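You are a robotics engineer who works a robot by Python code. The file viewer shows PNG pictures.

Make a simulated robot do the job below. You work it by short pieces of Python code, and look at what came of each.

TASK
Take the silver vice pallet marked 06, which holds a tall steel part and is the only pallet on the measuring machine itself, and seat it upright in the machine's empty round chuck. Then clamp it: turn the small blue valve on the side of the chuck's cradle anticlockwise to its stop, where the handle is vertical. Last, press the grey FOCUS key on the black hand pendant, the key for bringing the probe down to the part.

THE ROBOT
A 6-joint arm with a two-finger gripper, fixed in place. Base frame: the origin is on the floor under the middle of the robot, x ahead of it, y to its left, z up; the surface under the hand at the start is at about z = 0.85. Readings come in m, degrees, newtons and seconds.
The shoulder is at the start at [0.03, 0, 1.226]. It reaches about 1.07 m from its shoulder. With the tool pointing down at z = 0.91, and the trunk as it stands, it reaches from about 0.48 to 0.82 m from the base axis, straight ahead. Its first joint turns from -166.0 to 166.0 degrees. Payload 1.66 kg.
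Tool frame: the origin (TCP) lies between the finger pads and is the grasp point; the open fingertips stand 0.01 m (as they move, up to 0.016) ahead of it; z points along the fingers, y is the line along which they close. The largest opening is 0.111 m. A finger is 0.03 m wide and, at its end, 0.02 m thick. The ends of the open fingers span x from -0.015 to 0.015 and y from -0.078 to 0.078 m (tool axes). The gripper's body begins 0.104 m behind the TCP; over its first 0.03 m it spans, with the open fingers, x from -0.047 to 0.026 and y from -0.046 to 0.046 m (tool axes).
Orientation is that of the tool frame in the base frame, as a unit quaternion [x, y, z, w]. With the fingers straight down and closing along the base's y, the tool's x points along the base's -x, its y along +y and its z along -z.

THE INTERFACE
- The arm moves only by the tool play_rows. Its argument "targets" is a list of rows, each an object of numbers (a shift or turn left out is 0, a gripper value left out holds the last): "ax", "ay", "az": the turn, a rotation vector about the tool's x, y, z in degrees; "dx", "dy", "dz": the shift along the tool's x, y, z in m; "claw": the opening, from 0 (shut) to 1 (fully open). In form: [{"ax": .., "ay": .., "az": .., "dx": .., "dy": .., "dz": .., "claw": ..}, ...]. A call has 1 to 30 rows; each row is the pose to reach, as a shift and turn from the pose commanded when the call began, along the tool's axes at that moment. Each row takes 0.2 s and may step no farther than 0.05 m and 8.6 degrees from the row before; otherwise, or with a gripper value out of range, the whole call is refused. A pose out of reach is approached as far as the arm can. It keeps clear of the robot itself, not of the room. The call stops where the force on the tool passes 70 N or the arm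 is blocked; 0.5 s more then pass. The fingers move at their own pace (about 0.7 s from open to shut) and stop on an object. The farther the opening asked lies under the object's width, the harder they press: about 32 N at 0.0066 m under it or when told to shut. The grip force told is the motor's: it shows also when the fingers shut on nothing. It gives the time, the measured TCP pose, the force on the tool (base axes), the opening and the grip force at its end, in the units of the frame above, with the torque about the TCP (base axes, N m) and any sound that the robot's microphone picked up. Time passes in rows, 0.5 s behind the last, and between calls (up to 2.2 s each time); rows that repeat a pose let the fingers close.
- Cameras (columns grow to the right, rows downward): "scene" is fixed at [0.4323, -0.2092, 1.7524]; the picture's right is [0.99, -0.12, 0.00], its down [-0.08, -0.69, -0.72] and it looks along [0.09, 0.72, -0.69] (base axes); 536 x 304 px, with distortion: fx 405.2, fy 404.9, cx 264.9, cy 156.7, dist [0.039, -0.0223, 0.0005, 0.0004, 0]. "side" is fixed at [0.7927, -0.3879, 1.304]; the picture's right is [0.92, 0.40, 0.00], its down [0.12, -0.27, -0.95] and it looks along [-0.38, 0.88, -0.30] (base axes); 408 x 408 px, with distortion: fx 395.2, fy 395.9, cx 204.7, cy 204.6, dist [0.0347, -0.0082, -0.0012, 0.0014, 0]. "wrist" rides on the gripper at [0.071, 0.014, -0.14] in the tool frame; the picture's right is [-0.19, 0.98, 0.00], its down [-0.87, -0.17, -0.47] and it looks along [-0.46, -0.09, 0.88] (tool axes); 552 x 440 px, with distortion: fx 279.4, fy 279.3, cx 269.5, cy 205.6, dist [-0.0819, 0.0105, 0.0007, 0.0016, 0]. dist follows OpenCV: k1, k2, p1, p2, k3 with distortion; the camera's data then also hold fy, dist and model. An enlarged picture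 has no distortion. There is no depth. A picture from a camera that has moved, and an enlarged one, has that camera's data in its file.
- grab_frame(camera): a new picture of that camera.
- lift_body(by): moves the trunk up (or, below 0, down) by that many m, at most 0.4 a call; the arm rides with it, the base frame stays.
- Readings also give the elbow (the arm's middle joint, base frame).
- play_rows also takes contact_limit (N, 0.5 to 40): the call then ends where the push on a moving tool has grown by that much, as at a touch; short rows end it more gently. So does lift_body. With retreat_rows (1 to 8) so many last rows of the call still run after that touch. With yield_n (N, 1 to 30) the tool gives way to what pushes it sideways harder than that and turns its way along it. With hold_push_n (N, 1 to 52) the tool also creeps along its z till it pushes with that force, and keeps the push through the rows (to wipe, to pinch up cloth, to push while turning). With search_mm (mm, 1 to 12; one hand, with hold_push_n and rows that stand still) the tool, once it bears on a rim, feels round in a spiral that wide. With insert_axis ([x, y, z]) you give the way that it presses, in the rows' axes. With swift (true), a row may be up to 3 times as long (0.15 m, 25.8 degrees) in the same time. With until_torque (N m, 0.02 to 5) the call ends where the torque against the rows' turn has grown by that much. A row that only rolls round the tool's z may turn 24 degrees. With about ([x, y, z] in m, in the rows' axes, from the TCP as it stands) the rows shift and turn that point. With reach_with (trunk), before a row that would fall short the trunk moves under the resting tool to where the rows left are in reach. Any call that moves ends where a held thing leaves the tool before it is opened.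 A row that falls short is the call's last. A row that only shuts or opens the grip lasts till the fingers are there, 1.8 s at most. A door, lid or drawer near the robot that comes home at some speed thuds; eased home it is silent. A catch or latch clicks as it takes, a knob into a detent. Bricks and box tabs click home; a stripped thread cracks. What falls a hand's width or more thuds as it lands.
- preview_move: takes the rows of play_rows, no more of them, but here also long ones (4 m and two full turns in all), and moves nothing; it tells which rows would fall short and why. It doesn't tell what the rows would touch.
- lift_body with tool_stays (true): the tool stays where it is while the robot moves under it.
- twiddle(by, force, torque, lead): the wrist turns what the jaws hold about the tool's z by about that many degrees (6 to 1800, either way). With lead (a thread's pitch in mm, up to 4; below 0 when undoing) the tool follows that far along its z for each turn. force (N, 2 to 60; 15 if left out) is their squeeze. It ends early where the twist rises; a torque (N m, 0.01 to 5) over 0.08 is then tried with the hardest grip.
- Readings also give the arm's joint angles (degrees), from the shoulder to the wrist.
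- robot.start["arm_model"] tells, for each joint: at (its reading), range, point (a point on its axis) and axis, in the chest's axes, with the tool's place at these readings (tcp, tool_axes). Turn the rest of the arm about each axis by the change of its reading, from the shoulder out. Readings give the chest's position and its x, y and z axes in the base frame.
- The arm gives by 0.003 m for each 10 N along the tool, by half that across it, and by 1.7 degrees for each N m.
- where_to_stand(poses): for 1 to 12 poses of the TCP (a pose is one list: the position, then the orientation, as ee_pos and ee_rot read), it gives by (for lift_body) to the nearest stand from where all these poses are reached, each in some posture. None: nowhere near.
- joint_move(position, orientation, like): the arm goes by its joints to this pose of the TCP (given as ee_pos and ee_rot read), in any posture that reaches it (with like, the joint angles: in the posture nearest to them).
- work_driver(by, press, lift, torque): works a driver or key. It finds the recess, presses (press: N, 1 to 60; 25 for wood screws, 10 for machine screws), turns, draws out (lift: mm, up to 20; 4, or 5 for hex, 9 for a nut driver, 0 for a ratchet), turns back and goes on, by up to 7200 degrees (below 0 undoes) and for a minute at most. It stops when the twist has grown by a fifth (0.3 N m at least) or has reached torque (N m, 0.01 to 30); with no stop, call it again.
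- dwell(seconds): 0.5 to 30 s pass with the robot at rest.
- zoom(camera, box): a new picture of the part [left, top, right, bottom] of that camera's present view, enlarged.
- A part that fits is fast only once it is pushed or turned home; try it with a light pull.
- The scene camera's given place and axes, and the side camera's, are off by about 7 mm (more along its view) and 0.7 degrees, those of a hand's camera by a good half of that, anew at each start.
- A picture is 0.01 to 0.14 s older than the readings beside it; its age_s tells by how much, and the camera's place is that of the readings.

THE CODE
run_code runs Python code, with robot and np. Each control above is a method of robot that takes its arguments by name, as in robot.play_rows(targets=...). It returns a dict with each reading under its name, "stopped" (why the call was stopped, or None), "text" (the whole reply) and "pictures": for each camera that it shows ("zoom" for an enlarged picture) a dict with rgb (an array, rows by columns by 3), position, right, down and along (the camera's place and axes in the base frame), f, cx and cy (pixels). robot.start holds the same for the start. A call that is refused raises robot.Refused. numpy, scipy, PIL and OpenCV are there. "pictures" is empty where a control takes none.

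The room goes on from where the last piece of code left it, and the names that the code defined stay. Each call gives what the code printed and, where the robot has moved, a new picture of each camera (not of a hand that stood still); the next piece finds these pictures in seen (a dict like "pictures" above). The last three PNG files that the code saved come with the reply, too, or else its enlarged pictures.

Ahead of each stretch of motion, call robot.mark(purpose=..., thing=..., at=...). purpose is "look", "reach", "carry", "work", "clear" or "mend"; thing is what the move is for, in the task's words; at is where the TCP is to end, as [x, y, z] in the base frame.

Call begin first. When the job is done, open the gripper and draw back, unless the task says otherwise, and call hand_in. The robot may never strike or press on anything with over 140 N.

Request:
begin()

```text
The code runs in /workdir/runs/start0.
t: 0.0
ee_pos: [0.3623, 0.1682, 1.2101]
ee_rot: [0.0, 1.0, 0.0, 0.001]
ft_force: [0.6, 0.3, -0.6]
moment: [0.03, 0.0, -0.02]
gripper_width: 0.1107
grip_force: 0.1
joint angles: [-26.9, -6.9, 0.0, 113.4, 0.0, 90.0, 26.8]
elbow: [-0.0111, -0.02, 1.5964]
trunk travel left (down, up): [-0.223, 0.367]
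chest position: [0.0003, 0.0, 1.2255]
chest axes: [[1.0, 0.0004, 0.0], [-0.0004, 1.0, 0.0], [0.0, 0.0, 1.0]]
at 0 s; pictures: scene, wrist, side
```

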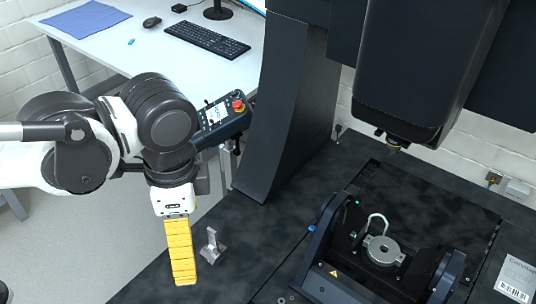

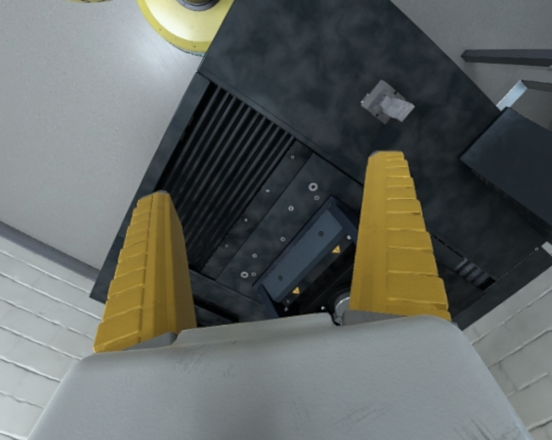

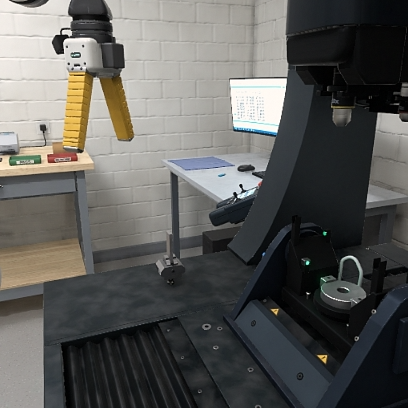

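```python
import pprint
print(robot.start.keys())
for k,v in robot.start.items():
    if k not in('pictures',): pprint.pprint((k,v))
for k,v in robot.start['pictures'].items():
    print(k,{a:b for a,b in v.items() if a!='rgb'})
z1=robot.zoom(camera='scene',box=[180,215,250,275])
z2=robot.zoom(camera='side',box=[135,220,205,295])
z3=robot.zoom(camera='wrist',box=[345,65,435,140])
print(z1['text'])
print({a:b for a,b in z1['pictures']['zoom'].items() if a!='rgb'})
```

```text
dict_keys(['stopped', 'text', 't', 'ee_pos', 'ee_rot', 'ft_force', 'moment', 'gripper_width', 'grip_force', 'joint angles', 'elbow', 'trunk travel left (down, up)', 'chest position', 'chest axes', 'pictures', 'arm_model'])
('stopped', None)
('text',
 't: 0.0\n'
 'ee_pos: [0.3623, 0.1682, 1.2101]\n'
 'ee_rot: [0.0, 1.0, 0.0, 0.001]\n'
 'ft_force: [0.6, 0.3, -0.6]\n'
 'moment: [0.03, 0.0, -0.02]\n'
 'gripper_width: 0.1107\n'
 'grip_force: 0.1\n'
 'joint angles: [-26.9, -6.9, 0.0, 113.4, 0.0, 90.0, 26.8]\n'
 'elbow: [-0.0111, -0.02, 1.5964]\n'
 'trunk travel left (down, up): [-0.223, 0.367]\n'
 'chest position: [0.0003, 0.0, 1.2255]\n'
 'chest axes: [[1.0, 0.0004, 0.0], [-0.0004, 1.0, 0.0], [0.0, 0.0, 1.0]]')
('t', 0.0)
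('ee_pos', [0.3623, 0.1682, 1.2101])
('ee_rot', [0.0, 1.0, 0.0, 0.001])
('ft_force', [0.6, 0.3, -0.6])
('moment', [0.03, 0.0, -0.02])
('gripper_width', 0.1107)
('grip_force', 0.1)
('joint angles', [-26.9, -6.9, 0.0, 113.4, 0.0, 90.0, 26.8])
('elbow', [-0.0111, -0.02, 1.5964])
('trunk travel left (down, up)', [-0.223, 0.367])
('chest position', [0.0003, 0.0, 1.2255])
('chest axes', [[1.0, 0.0004, 0.0], [-0.0004, 1.0, 0.0], [0.0, 0.0, 1.0]])
('arm_model',
 {'at': [-26.86, -6.88, 0.0, 113.44, 0.0, 90.0, 26.84],
  'axis': [[0.0, 0.0, -1.0],
           [0.0, 0.0, 0.0],
           [0.0, 0.0, 0.0],
           [0.0, 0.0, 0.0],
           [0.8921, 0.4518, 0.0],
           [-0.4518, 0.8921, 0.0],
           [0.0001, 0.0, -1.0]],
  'point': [[0.03, 0.0, -0.1675],
            [0.03, 0.0, 0.0],
            [0.018, -0.0061, 0.1115],
            [-0.01, -0.0203, 0.3717],
            [0.2729, 0.123, 0.2342],
            [0.3621, 0.1682, 0.2342],
            [0.3621, 0.1682, 0.1692]],
  'range': [[-164.0, 164.0],
            [-52.0, 84.0],
            [0.0, 0.0],
            [28.0, 167.0],
            [-164.0, 164.0],
            [-115.0, 115.0],
            [-172.0, 172.0]],
  'slides': [False, False, False, False, False, False, False],
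  'tcp': [0.3621, 0.1682, -0.0156],
  'tool_axes': [[-1.0, -0.0004, -0.0001],
                [-0.0004, 1.0, 0.0],
                [0.0001, 0.0, -1.0]]})
scene {'position': array([ 0.4323, -0.2092,  1.7524]), 'right': array([ 0.993 , -0.1185,  0.    ]), 'down': array([-0.0822, -0.6888, -0.7203]), 'along': array([ 0.0854,  0.7152, -0.6937]), 'f': 405.2, 'cx': 264.9, 'cy': 156.7, 'fy': 404.9, 'dist': array([ 0.039 , -0.0223,  0.0005,  0.0004,  0.    ]), 'model': 'radial', 'age_s': 0.12}
wrist {'position': array([0.2919, 0.1808, 1.3505]), 'right': array([1.899e-01, 9.817e-01, 4.000e-04]), 'down': array([ 0.8651, -0.1676,  0.4728]), 'along': array([ 0.4643, -0.0895, -0.8812]), 'f': 279.4, 'cx': 269.5, 'cy': 205.6, 'fy': 279.3, 'dist': array([-0.0819,  0.0105,  0.0007,  0.0016,  0.    ]), 'model': 'radial', 'age_s': 0.105}
side {'position': array([ 0.7927, -0.3879,  1.304 ]), 'right': array([0.917 , 0.3988, 0.    ]), 'down': array([ 0.1184, -0.2722, -0.9549]), 'along': array([-0.3808,  0.8757, -0.2968]), 'f': 395.2, 'cx': 204.7, 'cy': 204.6, 'fy': 395.9, 'dist': array([ 0.0347, -0.0082, -0.0012,  0.0014,  0.    ]), 'model': 'radial', 'age_s': 0.111}
5.13 times; it has an f, cx and cy of its own
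{'position': array([ 0.4323, -0.2092,  1.7524]), 'right': array([ 0.993 , -0.1185,  0.    ]), 'down': array([-0.0822, -0.6888, -0.7203]), 'along': array([ 0.0854,  0.7152, -0.6937]), 'f': 2077.6, 'cx': 523.0, 'cy': -298.4, 'age_s': 0.12}
at 0 s; pictures: 002_zoom.png, 003_zoom.png, 004_zoom.png
```

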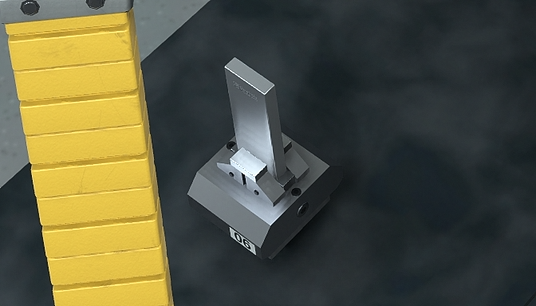

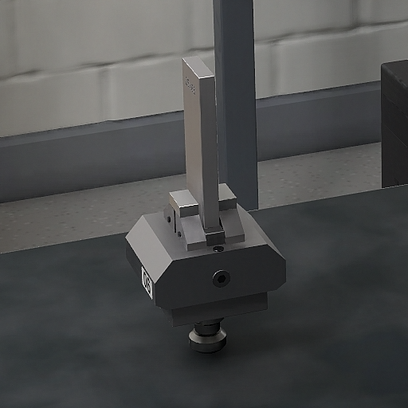

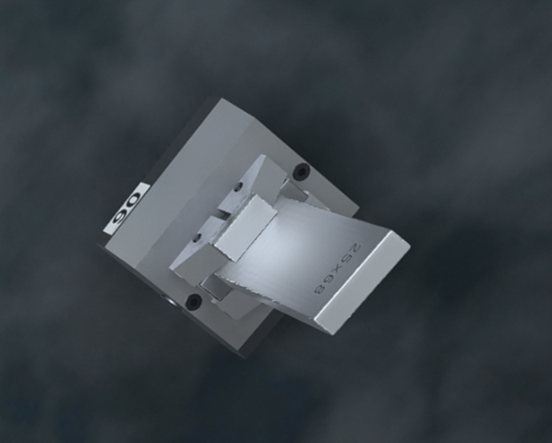

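```python
z4=robot.zoom(camera='scene',box=[335,200,435,280])
z5=robot.zoom(camera='side',box=[295,240,385,330])
z6=robot.zoom(camera='scene',box=[185,80,265,150])
```

```text
at 0 s; pictures: 005_zoom.png, 006_zoom.png, 007_zoom.png
```

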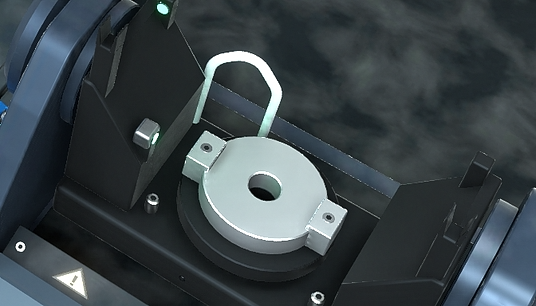

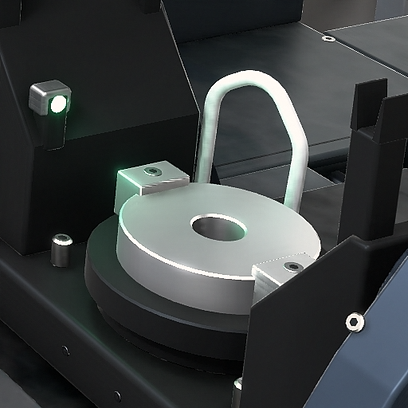

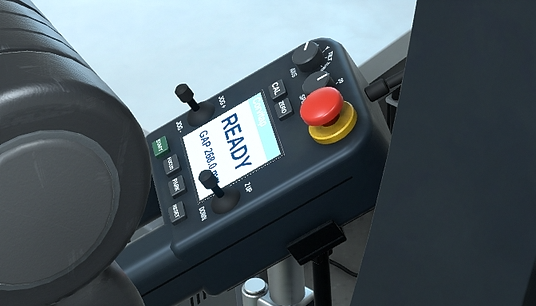

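```python
z7=robot.zoom(camera='scene',box=[280,170,480,304])
z8=robot.zoom(camera='side',box=[220,200,408,408])
z9=robot.zoom(camera='side',box=[195,165,275,245])
```

```text
at 0 s; pictures: 008_zoom.png, 009_zoom.png, 010_zoom.png
```

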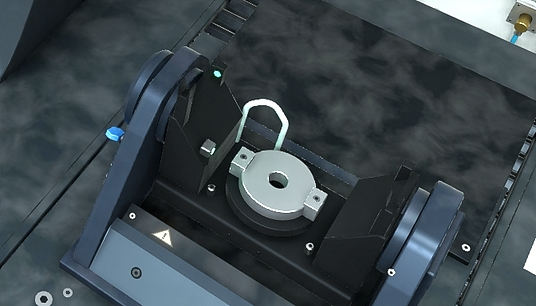

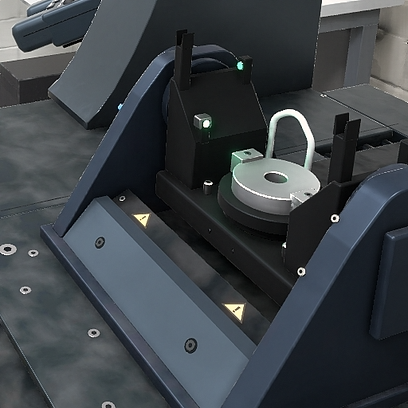

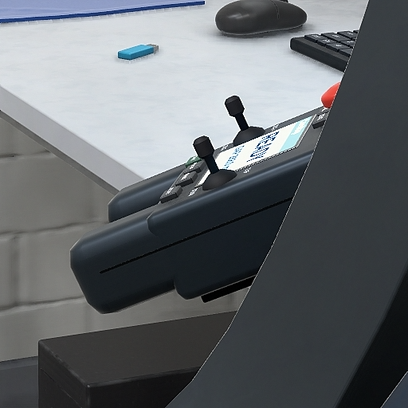

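```python
from PIL import Image, ImageDraw
import cv2
from scipy.spatial.transform import Rotation as R
def Z(cam,box):
    return robot.zoom(camera=cam,box=box)['pictures']['zoom']
def ray(p,uv):
    u,v=uv
    if 'dist' in p:
        K=np.array([[p['f'],0,p['cx']],[0,p['fy'],p['cy']],[0,0,1]])
        x,y=cv2.undistortPoints(np.array([[[u,v]]],float),K,np.array(p['dist'])).ravel()
    else:
        x=(u-p['cx'])/p['f'];y=(v-p['cy'])/p['f']
    d=x*p['right']+y*p['down']+p['along']
    return np.array(p['position']),d/np.linalg.norm(d)
def proj(p,P):
    P=np.atleast_2d(P)-p['position']
    c=np.stack([P@p['right'],P@p['down'],P@p['along']],1)
    if 'dist' in p:
        K=np.array([[p['f'],0,p['cx']],[0,p['fy'],p['cy']],[0,0,1]])
        return cv2.projectPoints(c,np.zeros(3),np.zeros(3),K,np.array(p['dist']))[0].reshape(-1,2)
    return c[:,:2]/c[:,2:]*p['f']+[p['cx'],p['cy']]
def tri(*obs):
    A=np.zeros((3,3));b=np.zeros(3);rs=[]
    for p,uv in obs:
        o,d=ray(p,uv);M=np.eye(3)-np.outer(d,d);A+=M;b+=M@o;rs.append((o,M))
    X=np.linalg.solve(A,b)
    return X.round(4),[round(float(np.linalg.norm(M@(X-o))),4) for o,M in rs]
def onz(p,uv,z):
    o,d=ray(p,uv);return o+d*(z-o[2])/d[2]
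def save(p,name,s=2,grid=True,crop=None):
    im=Image.fromarray(p['rgb'])
    if crop is None: crop=(0,0,im.width,im.height)
    im=im.crop(crop)
    im=im.resize((int(im.width*s),int(im.height*s)),Image.BICUBIC)
    if grid:
        d=ImageDraw.Draw(im)
        st=20 if s<=3 else 10
        for x in range(0,crop[2],st):
            X=(x+.5-crop[0])*s
            if X>=0: d.line([(X,0),(X,6)],fill=(255,0,0)); 
            if X>=0 and x%(2*st)==0: d.text((X+2,6),str(x),fill=(255,0,0))
        for y in range(0,crop[3],st):
            Y=(y+.5-crop[1])*s
            if Y>=0: d.line([(0,Y),(6,Y)],fill=(255,0,0)); d.text((8,Y-5),str(y),fill=(255,0,0))
        for x in range(0,crop[2],st):
            for y in range(0,crop[3],st):
                X=(x+.5-crop[0])*s;Y=(y+.5-crop[1])*s
                d.point((X,Y),fill=(255,0,0))
    im.save(name)
ps=Z('scene',[185,220,240,270]); pd=Z('side',[140,225,204,292]); pw=Z('wrist',[352,72,424,132])
save(ps,'a.png');save(pd,'b.png');save(pw,'c.png')
for p in (ps,pd,pw): print(p['rgb'].shape,p['f'],p['cx'],p['cy'])
```

```text
(306, 536, 3) 2488.3 588.9 -388.0
(408, 408, 3) 2413.7 403.8 -124.4
(443, 552, 3) 1898.3 -554.9 949.6
at 0 s; pictures: a.png, b.png, c.png
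```

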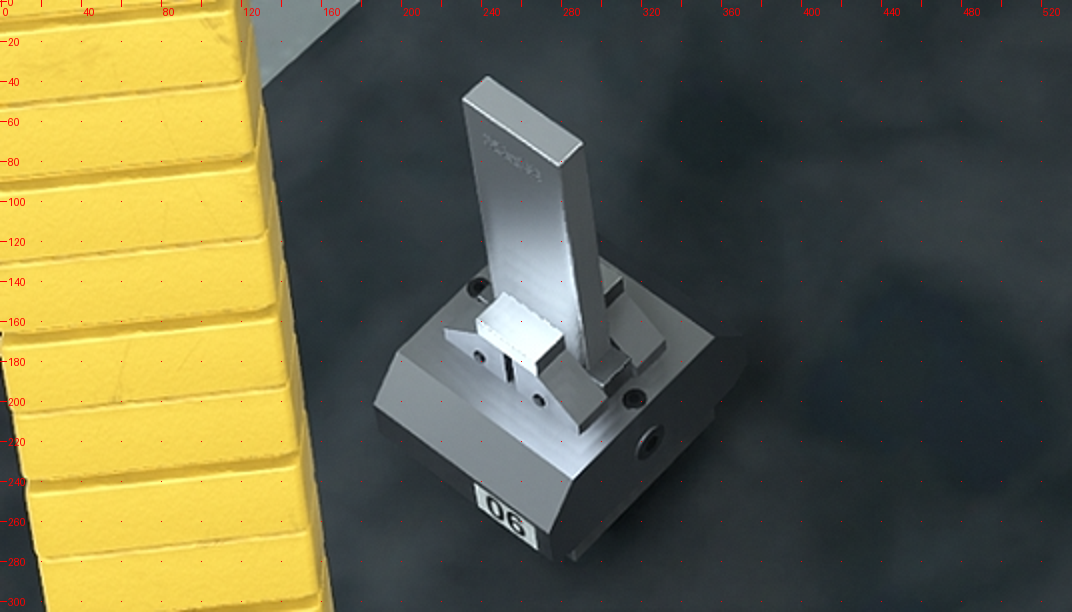

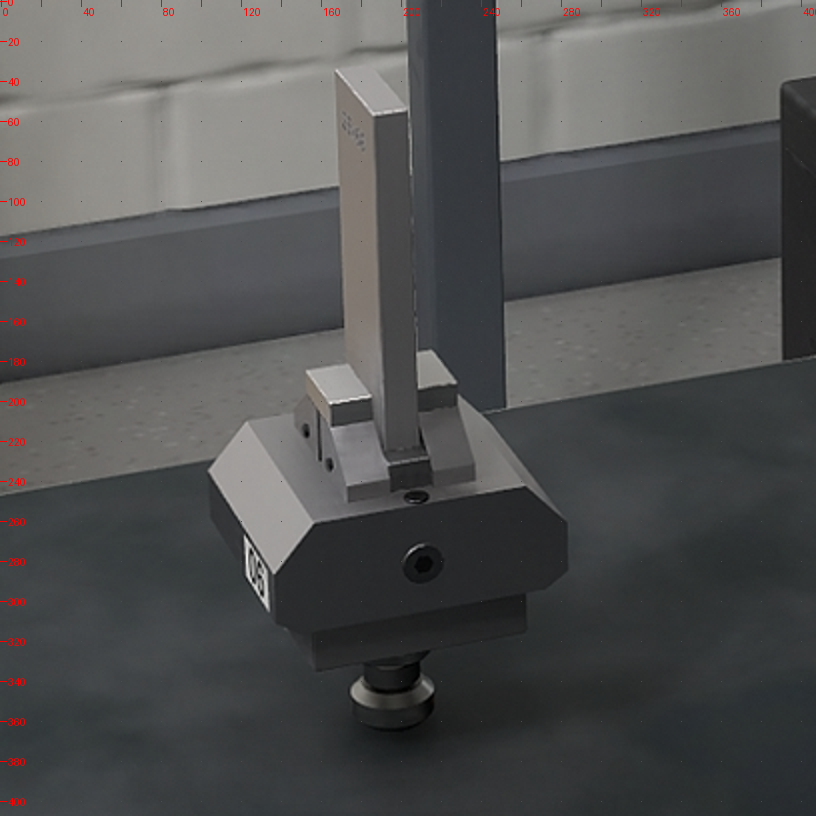

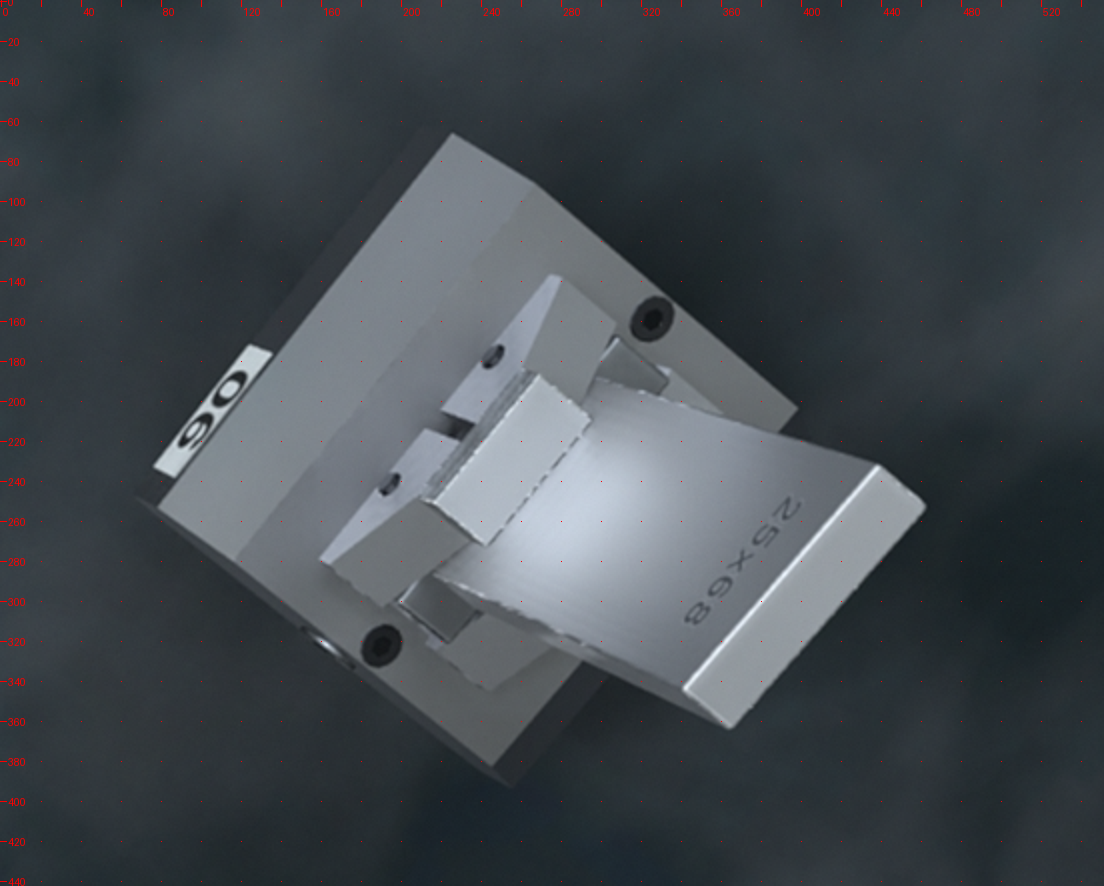

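```python
h=lambda t:(t[0]/2-.5,t[1]/2-.5)
PC={'A':[(463,99),(335,70),(879,464)],'B':[(561,165),(374,115),(684,689)],'C':[(583,144),(407,111),(729,729)],'D':[(487,76),(368,67),(926,507)],
'E':[(573,478),(316,522),(236,560)],'F':[(398,351),(247,421),(534,182)],'G':[(550,533),(275,574),(160,507)],'H':[(374,405),(208,472),(452,132)],'I':[(714,338),(526,486),(492,766)],'S1':[(634,398),(416,497),(381,645)]}
PP={}
for k,v in PC.items():
    o=list(zip((ps,pd,pw),map(h,v)))
    PP[k]=tri(*o)[0]
    print(k,tri(*o),tri(o[0],o[1]),tri(o[1],o[2]))
cs=Z('scene',[355,225,410,275]); cd=Z('side',[312,262,376,326]); vs=Z('scene',[285,205,340,255])
save(cs,'a.png');save(cd,'b.png');save(vs,'c.png')
```

```text
A (array([0.3706, 0.3568, 0.9805]), [0.0093, 0.0037, 0.0067]) (array([0.3632, 0.3731, 0.9702]), [0.0008, 0.0008]) (array([0.3746, 0.3516, 0.9792]), [0.0001, 0.0001])
B (array([0.3881, 0.3396, 0.9805]), [0.009, 0.0038, 0.0064]) (array([0.3813, 0.3555, 0.9702]), [0.0009, 0.0009]) (array([0.392 , 0.3347, 0.979 ]), [0.0, 0.0])
C (array([0.3926, 0.344 , 0.9805]), [0.0092, 0.0039, 0.0065]) (array([0.3857, 0.3601, 0.9699]), [0.0008, 0.0008]) (array([0.3965, 0.339 , 0.979 ]), [0.0001, 0.0001])
D (array([0.3752, 0.3614, 0.9803]), [0.0095, 0.0038, 0.0068]) (array([0.3677, 0.3782, 0.9697]), [0.0009, 0.0009]) (array([0.3793, 0.3561, 0.979 ]), [0.0003, 0.0003])
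E (array([0.384 , 0.3204, 0.9062]), [0.0091, 0.004, 0.0063]) (array([0.3767, 0.3361, 0.8937]), [0.0006, 0.0006]) (array([0.388 , 0.3157, 0.9049]), [0.0001, 0.0001])
F (array([0.3507, 0.353 , 0.906 ]), [0.0093, 0.0037, 0.0066]) (array([0.3427, 0.3695, 0.8939]), [0.0006, 0.0006]) (array([0.3549, 0.348 , 0.9052]), [0.0001, 0.0001])
G (array([0.3784, 0.3146, 0.8971]), [0.0089, 0.0039, 0.0061]) (array([0.3712, 0.3299, 0.8846]), [0.0007, 0.0007]) (array([0.3824, 0.31  , 0.8959]), [0.0002, 0.0002])
H (array([0.345 , 0.3475, 0.8966]), [0.0093, 0.0037, 0.0066]) (array([0.3368, 0.3637, 0.8842]), [0.0007, 0.0007]) (array([0.3493, 0.3425, 0.8958]), [0.0003, 0.0003])
I (array([0.4127, 0.3489, 0.9061]), [0.0091, 0.0039, 0.0063]) (array([0.4062, 0.3653, 0.8937]), [0.0003, 0.0003]) (array([0.4166, 0.3441, 0.905 ]), [0.0001, 0.0001])
S1 (array([0.3964, 0.3364, 0.9065]), [0.0092, 0.004, 0.0064]) (array([0.3894, 0.3528, 0.8939]), [0.0007, 0.0007]) (array([0.4003, 0.3314, 0.9053]), [0.0001, 0.0001])
at 0 s; pictures: a.png, b.png, c.png
```

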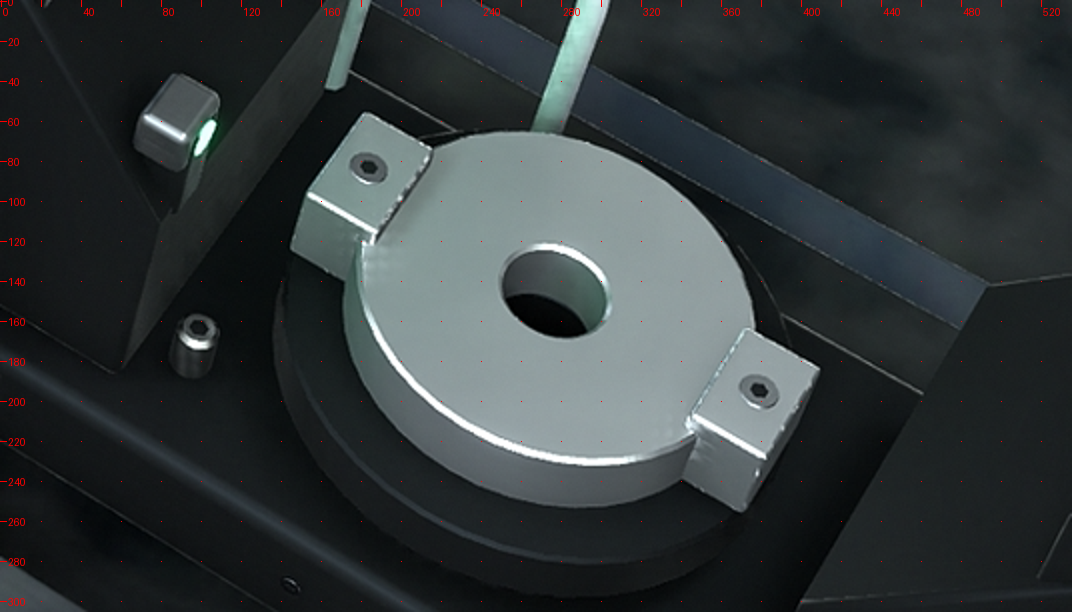

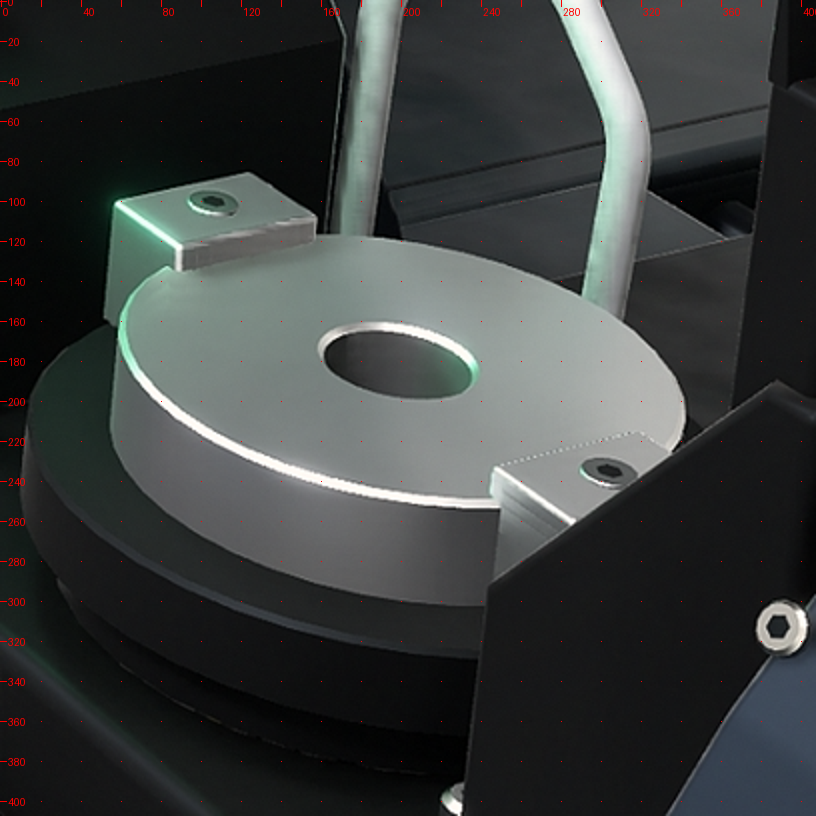

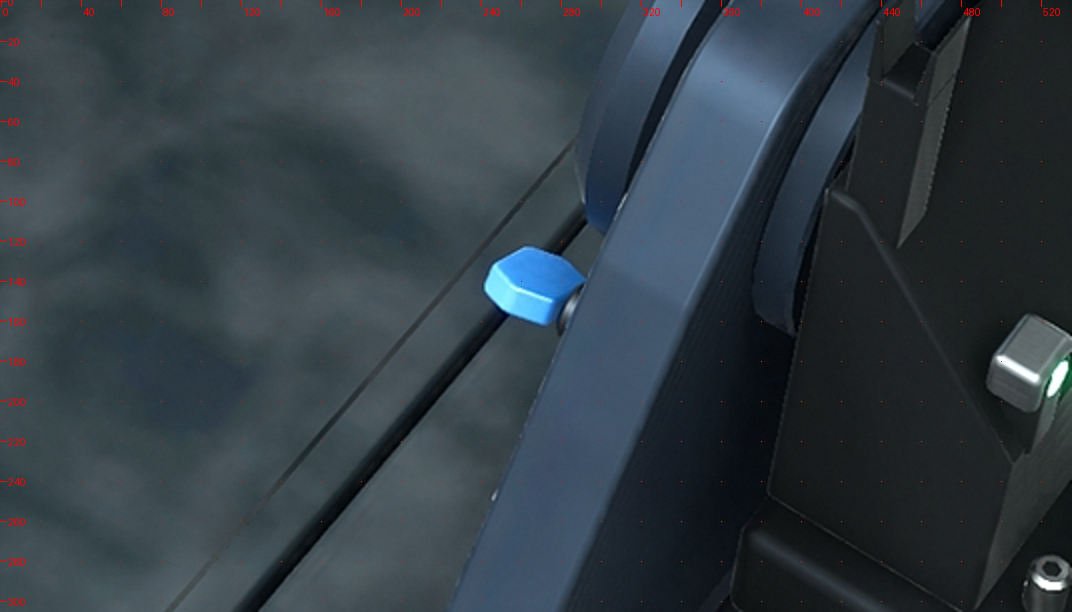

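```python
CC={'hole':[(555,290),(398,361)],'L1':[(368,167),(213,202)],'L2':[(759,390),(609,470)],'L1a':[(308,192),(117,202)],'L1b':[(374,233),(180,246)],'L1c':[(432,149),(316,216)],'L1d':[(365,112),(247,172)],'L2a':[(693,415),(495,469)],'L2b':[(747,327),(640,432)]}
for k,v in CC.items():
    print(k,tri(*zip((cs,cd),map(h,v))))
ls=Z('scene',[255,240,365,304]); ld=Z('side',[185,295,335,408]); lw=Z('wrist',[225,160,365,320])
save(ls,'a.png');save(ld,'b.png');save(lw,'c.png')
```

```text
hole (array([0.7668, 0.2823, 0.9515]), [0.0005, 0.0005])
L1 (array([0.7382, 0.3099, 0.9566]), [0.0005, 0.0005])
L2 (array([0.7951, 0.2542, 0.9563]), [0.0006, 0.0006])
L1a (array([0.7254, 0.3062, 0.9557]), [0.0004, 0.0004])
L1b (array([0.7354, 0.2961, 0.9556]), [0.0006, 0.0006])
L1c (array([0.7522, 0.3132, 0.9556]), [0.0006, 0.0006])
L1d (array([0.7416, 0.3225, 0.9562]), [0.0004, 0.0004])
L2a (array([0.7815, 0.2511, 0.955 ]), [0.0003, 0.0003])
L2b (array([0.7983, 0.2681, 0.9552]), [0.0006, 0.0006])
at 0 s; pictures: a.png, b.png, c.png
```

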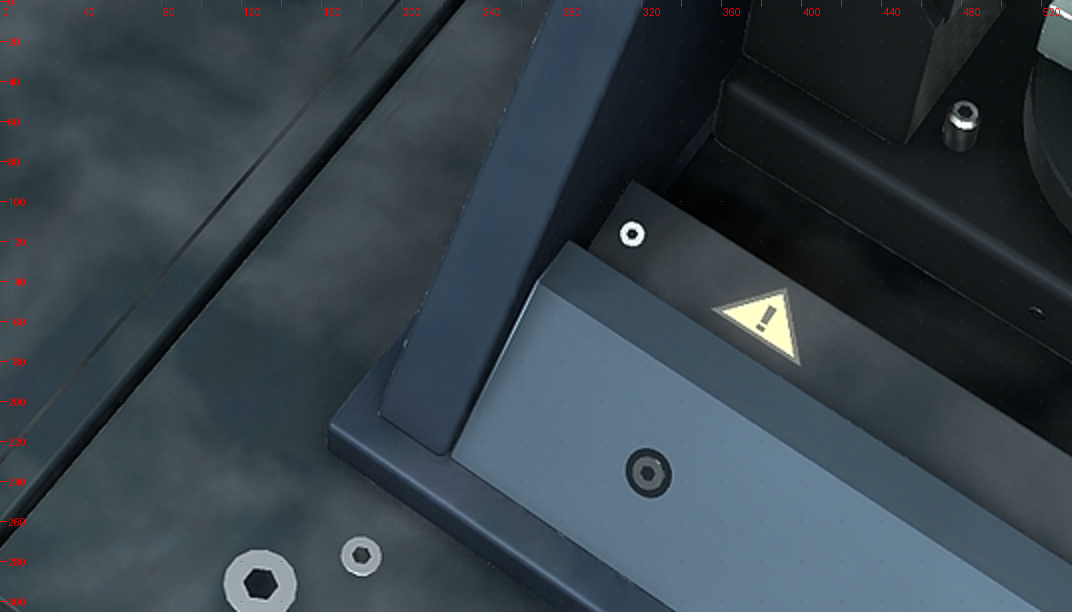

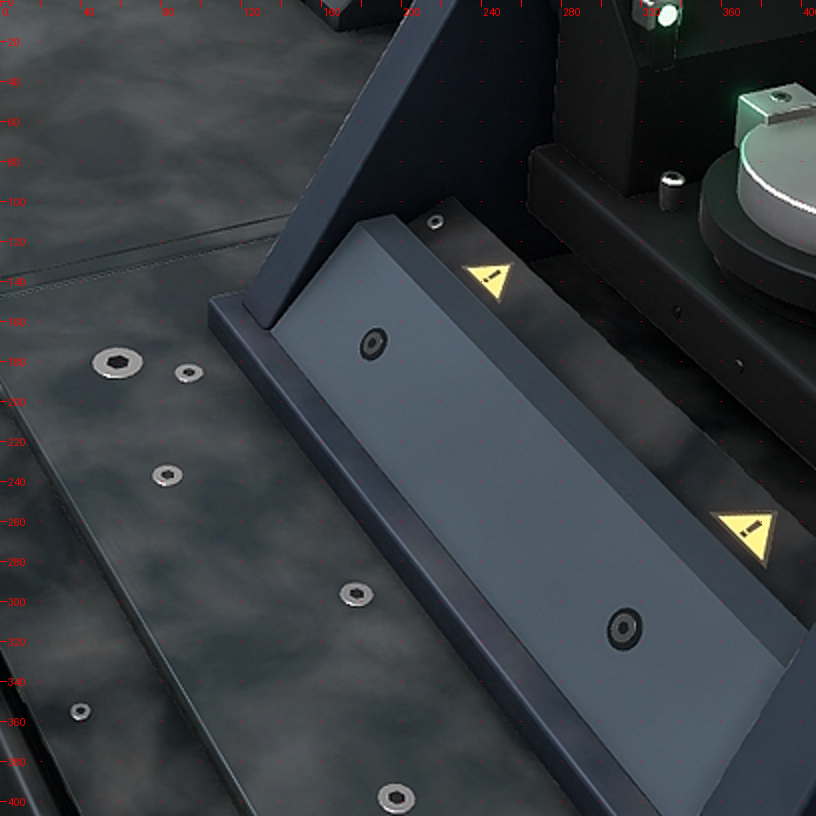

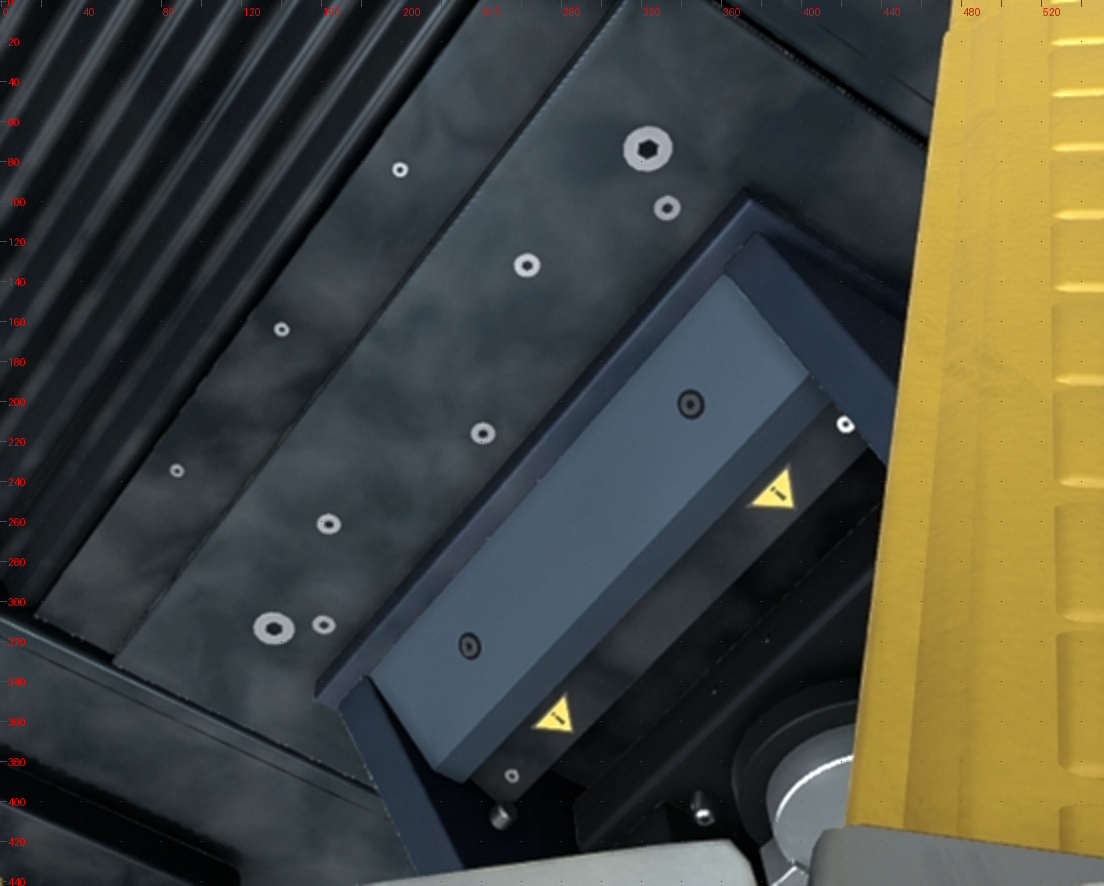

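```python
gs=Z('scene',[130,180,230,295]); gd=Z('side',[45,55,150,160]); 
save(gs,'a.png');save(gd,'b.png');save(robot.start['pictures']['wrist'],'c.png')
```

```text
at 0 s; pictures: a.png, b.png, c.png
```

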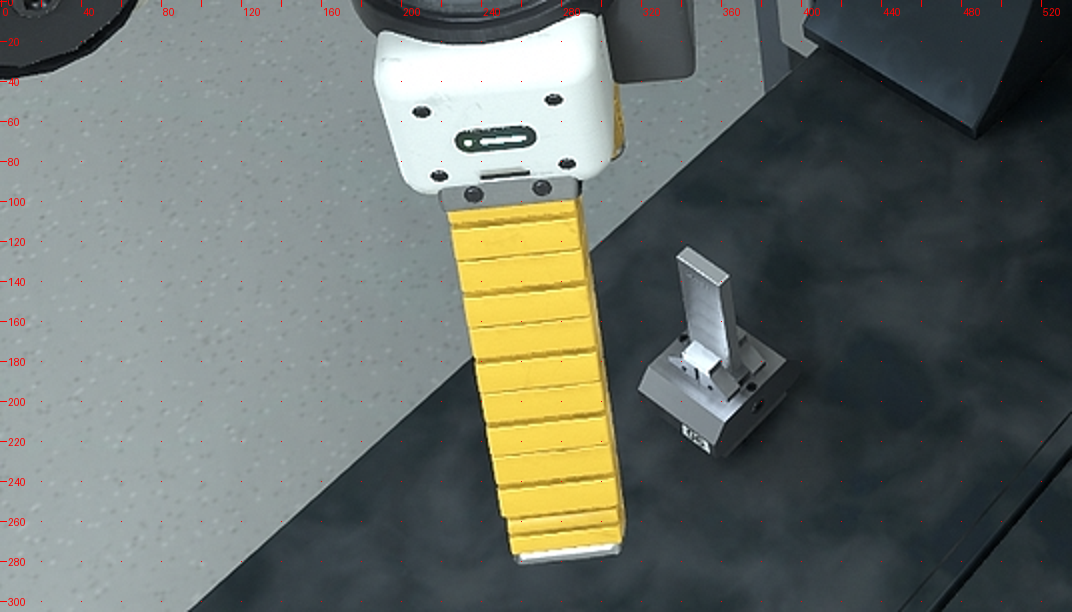

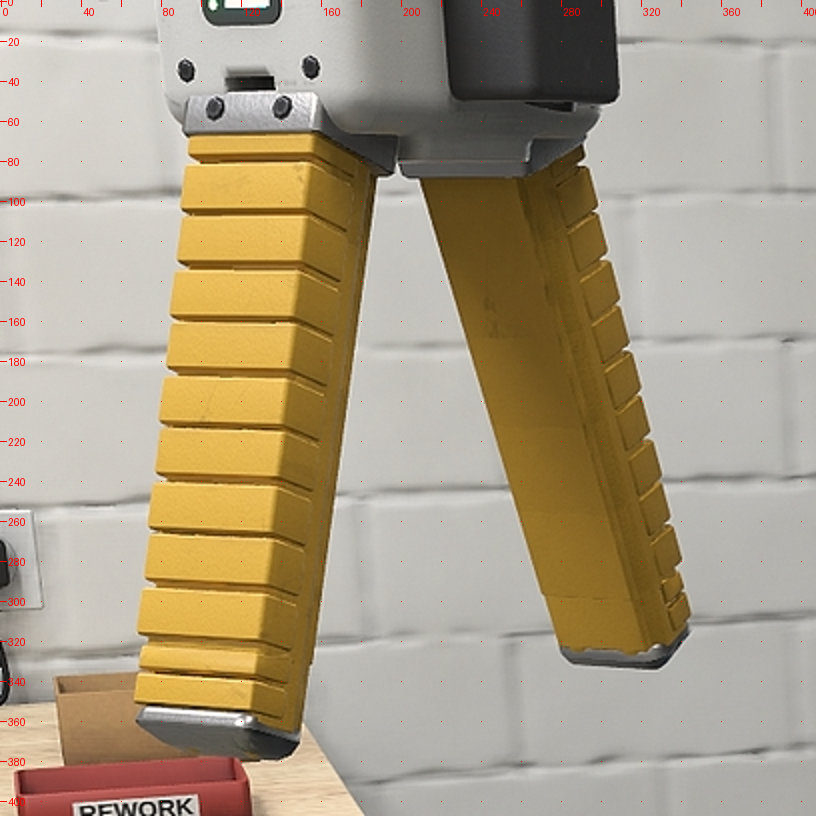

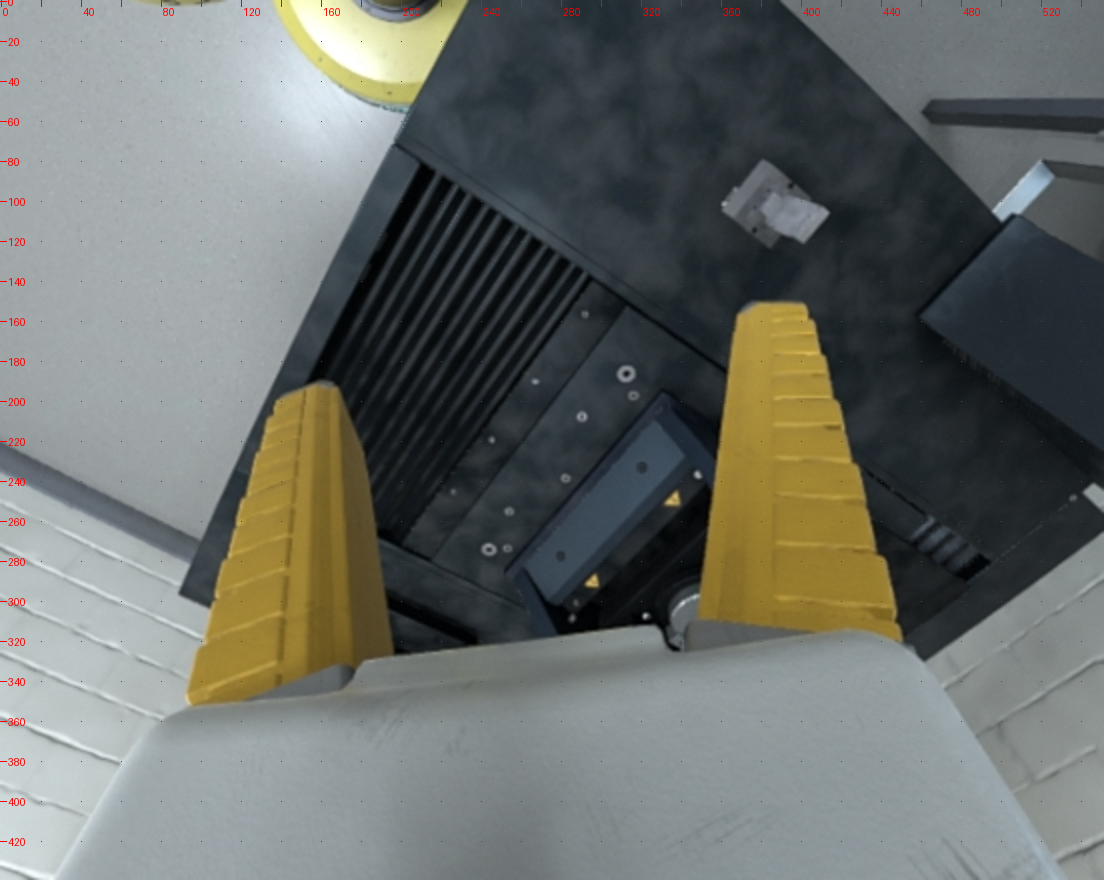

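```python
hs=Z('scene',[335,85,465,165]); hd=Z('side',[278,20,408,150]); 
save(hs,'a.png');save(hd,'b.png');save(robot.start['pictures']['scene'],'c.png',s=2.5)
```

```text
at 0 s; pictures: a.png, b.png, c.png
```

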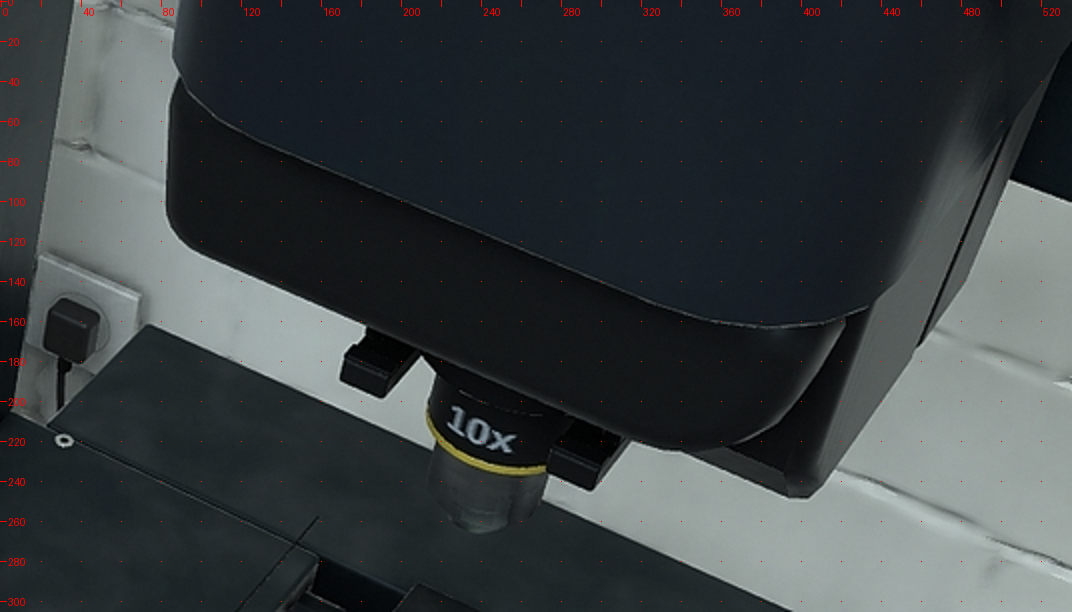

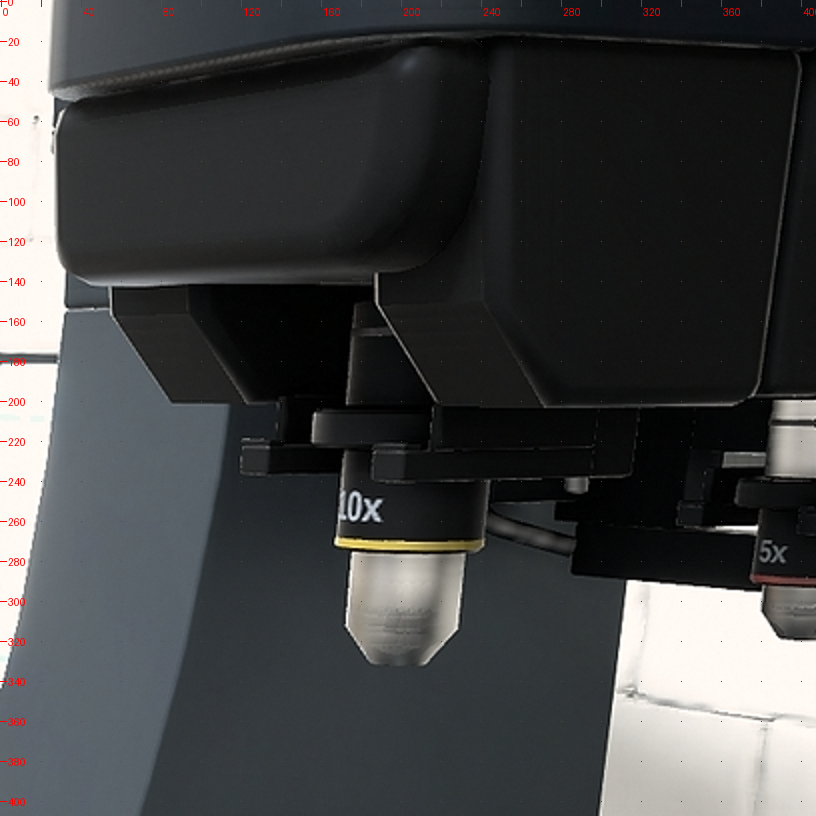

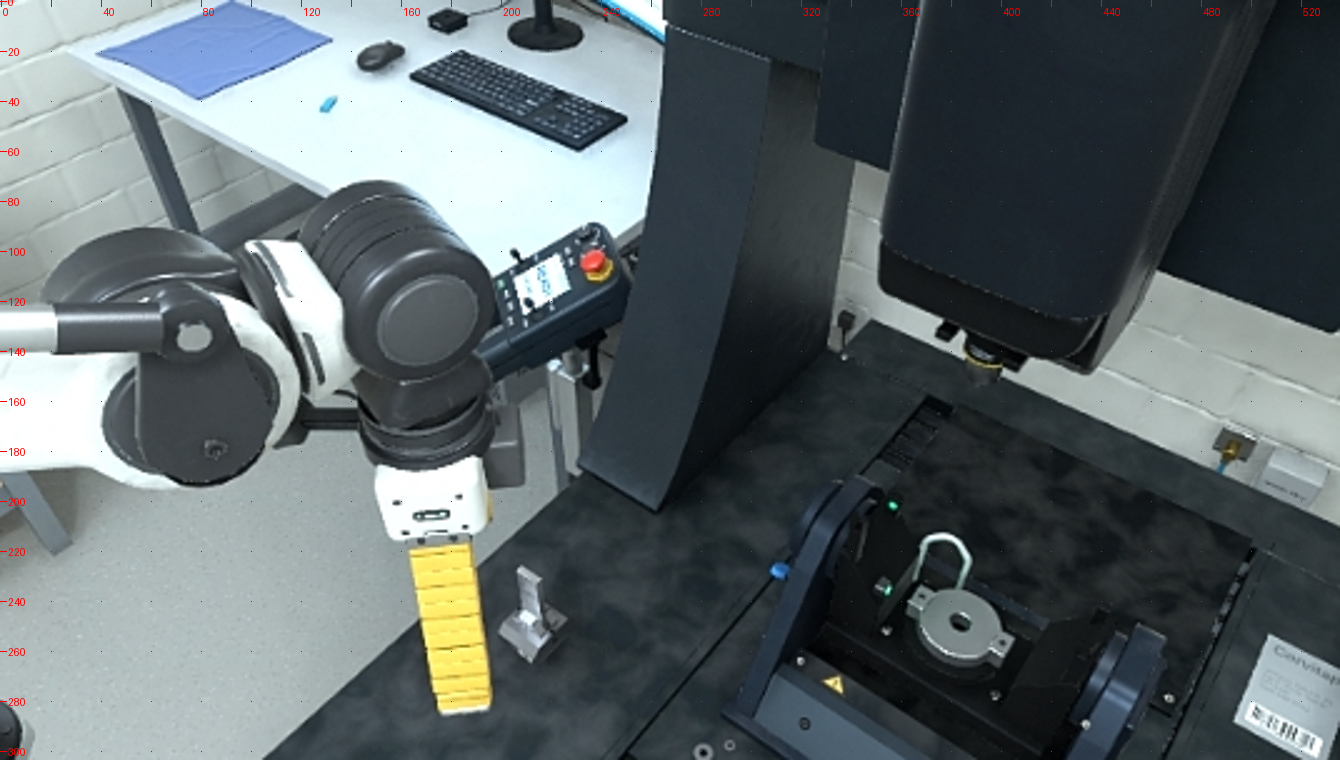

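```python
ns=Z('scene',[196,96,246,140]); nd=Z('side',[205,175,265,235]); vd=Z('side',[235,220,299,284])
save(ns,'a.png');save(nd,'b.png');save(vd,'c.png')
```

```text
at 0 s; pictures: a.png, b.png, c.png
```

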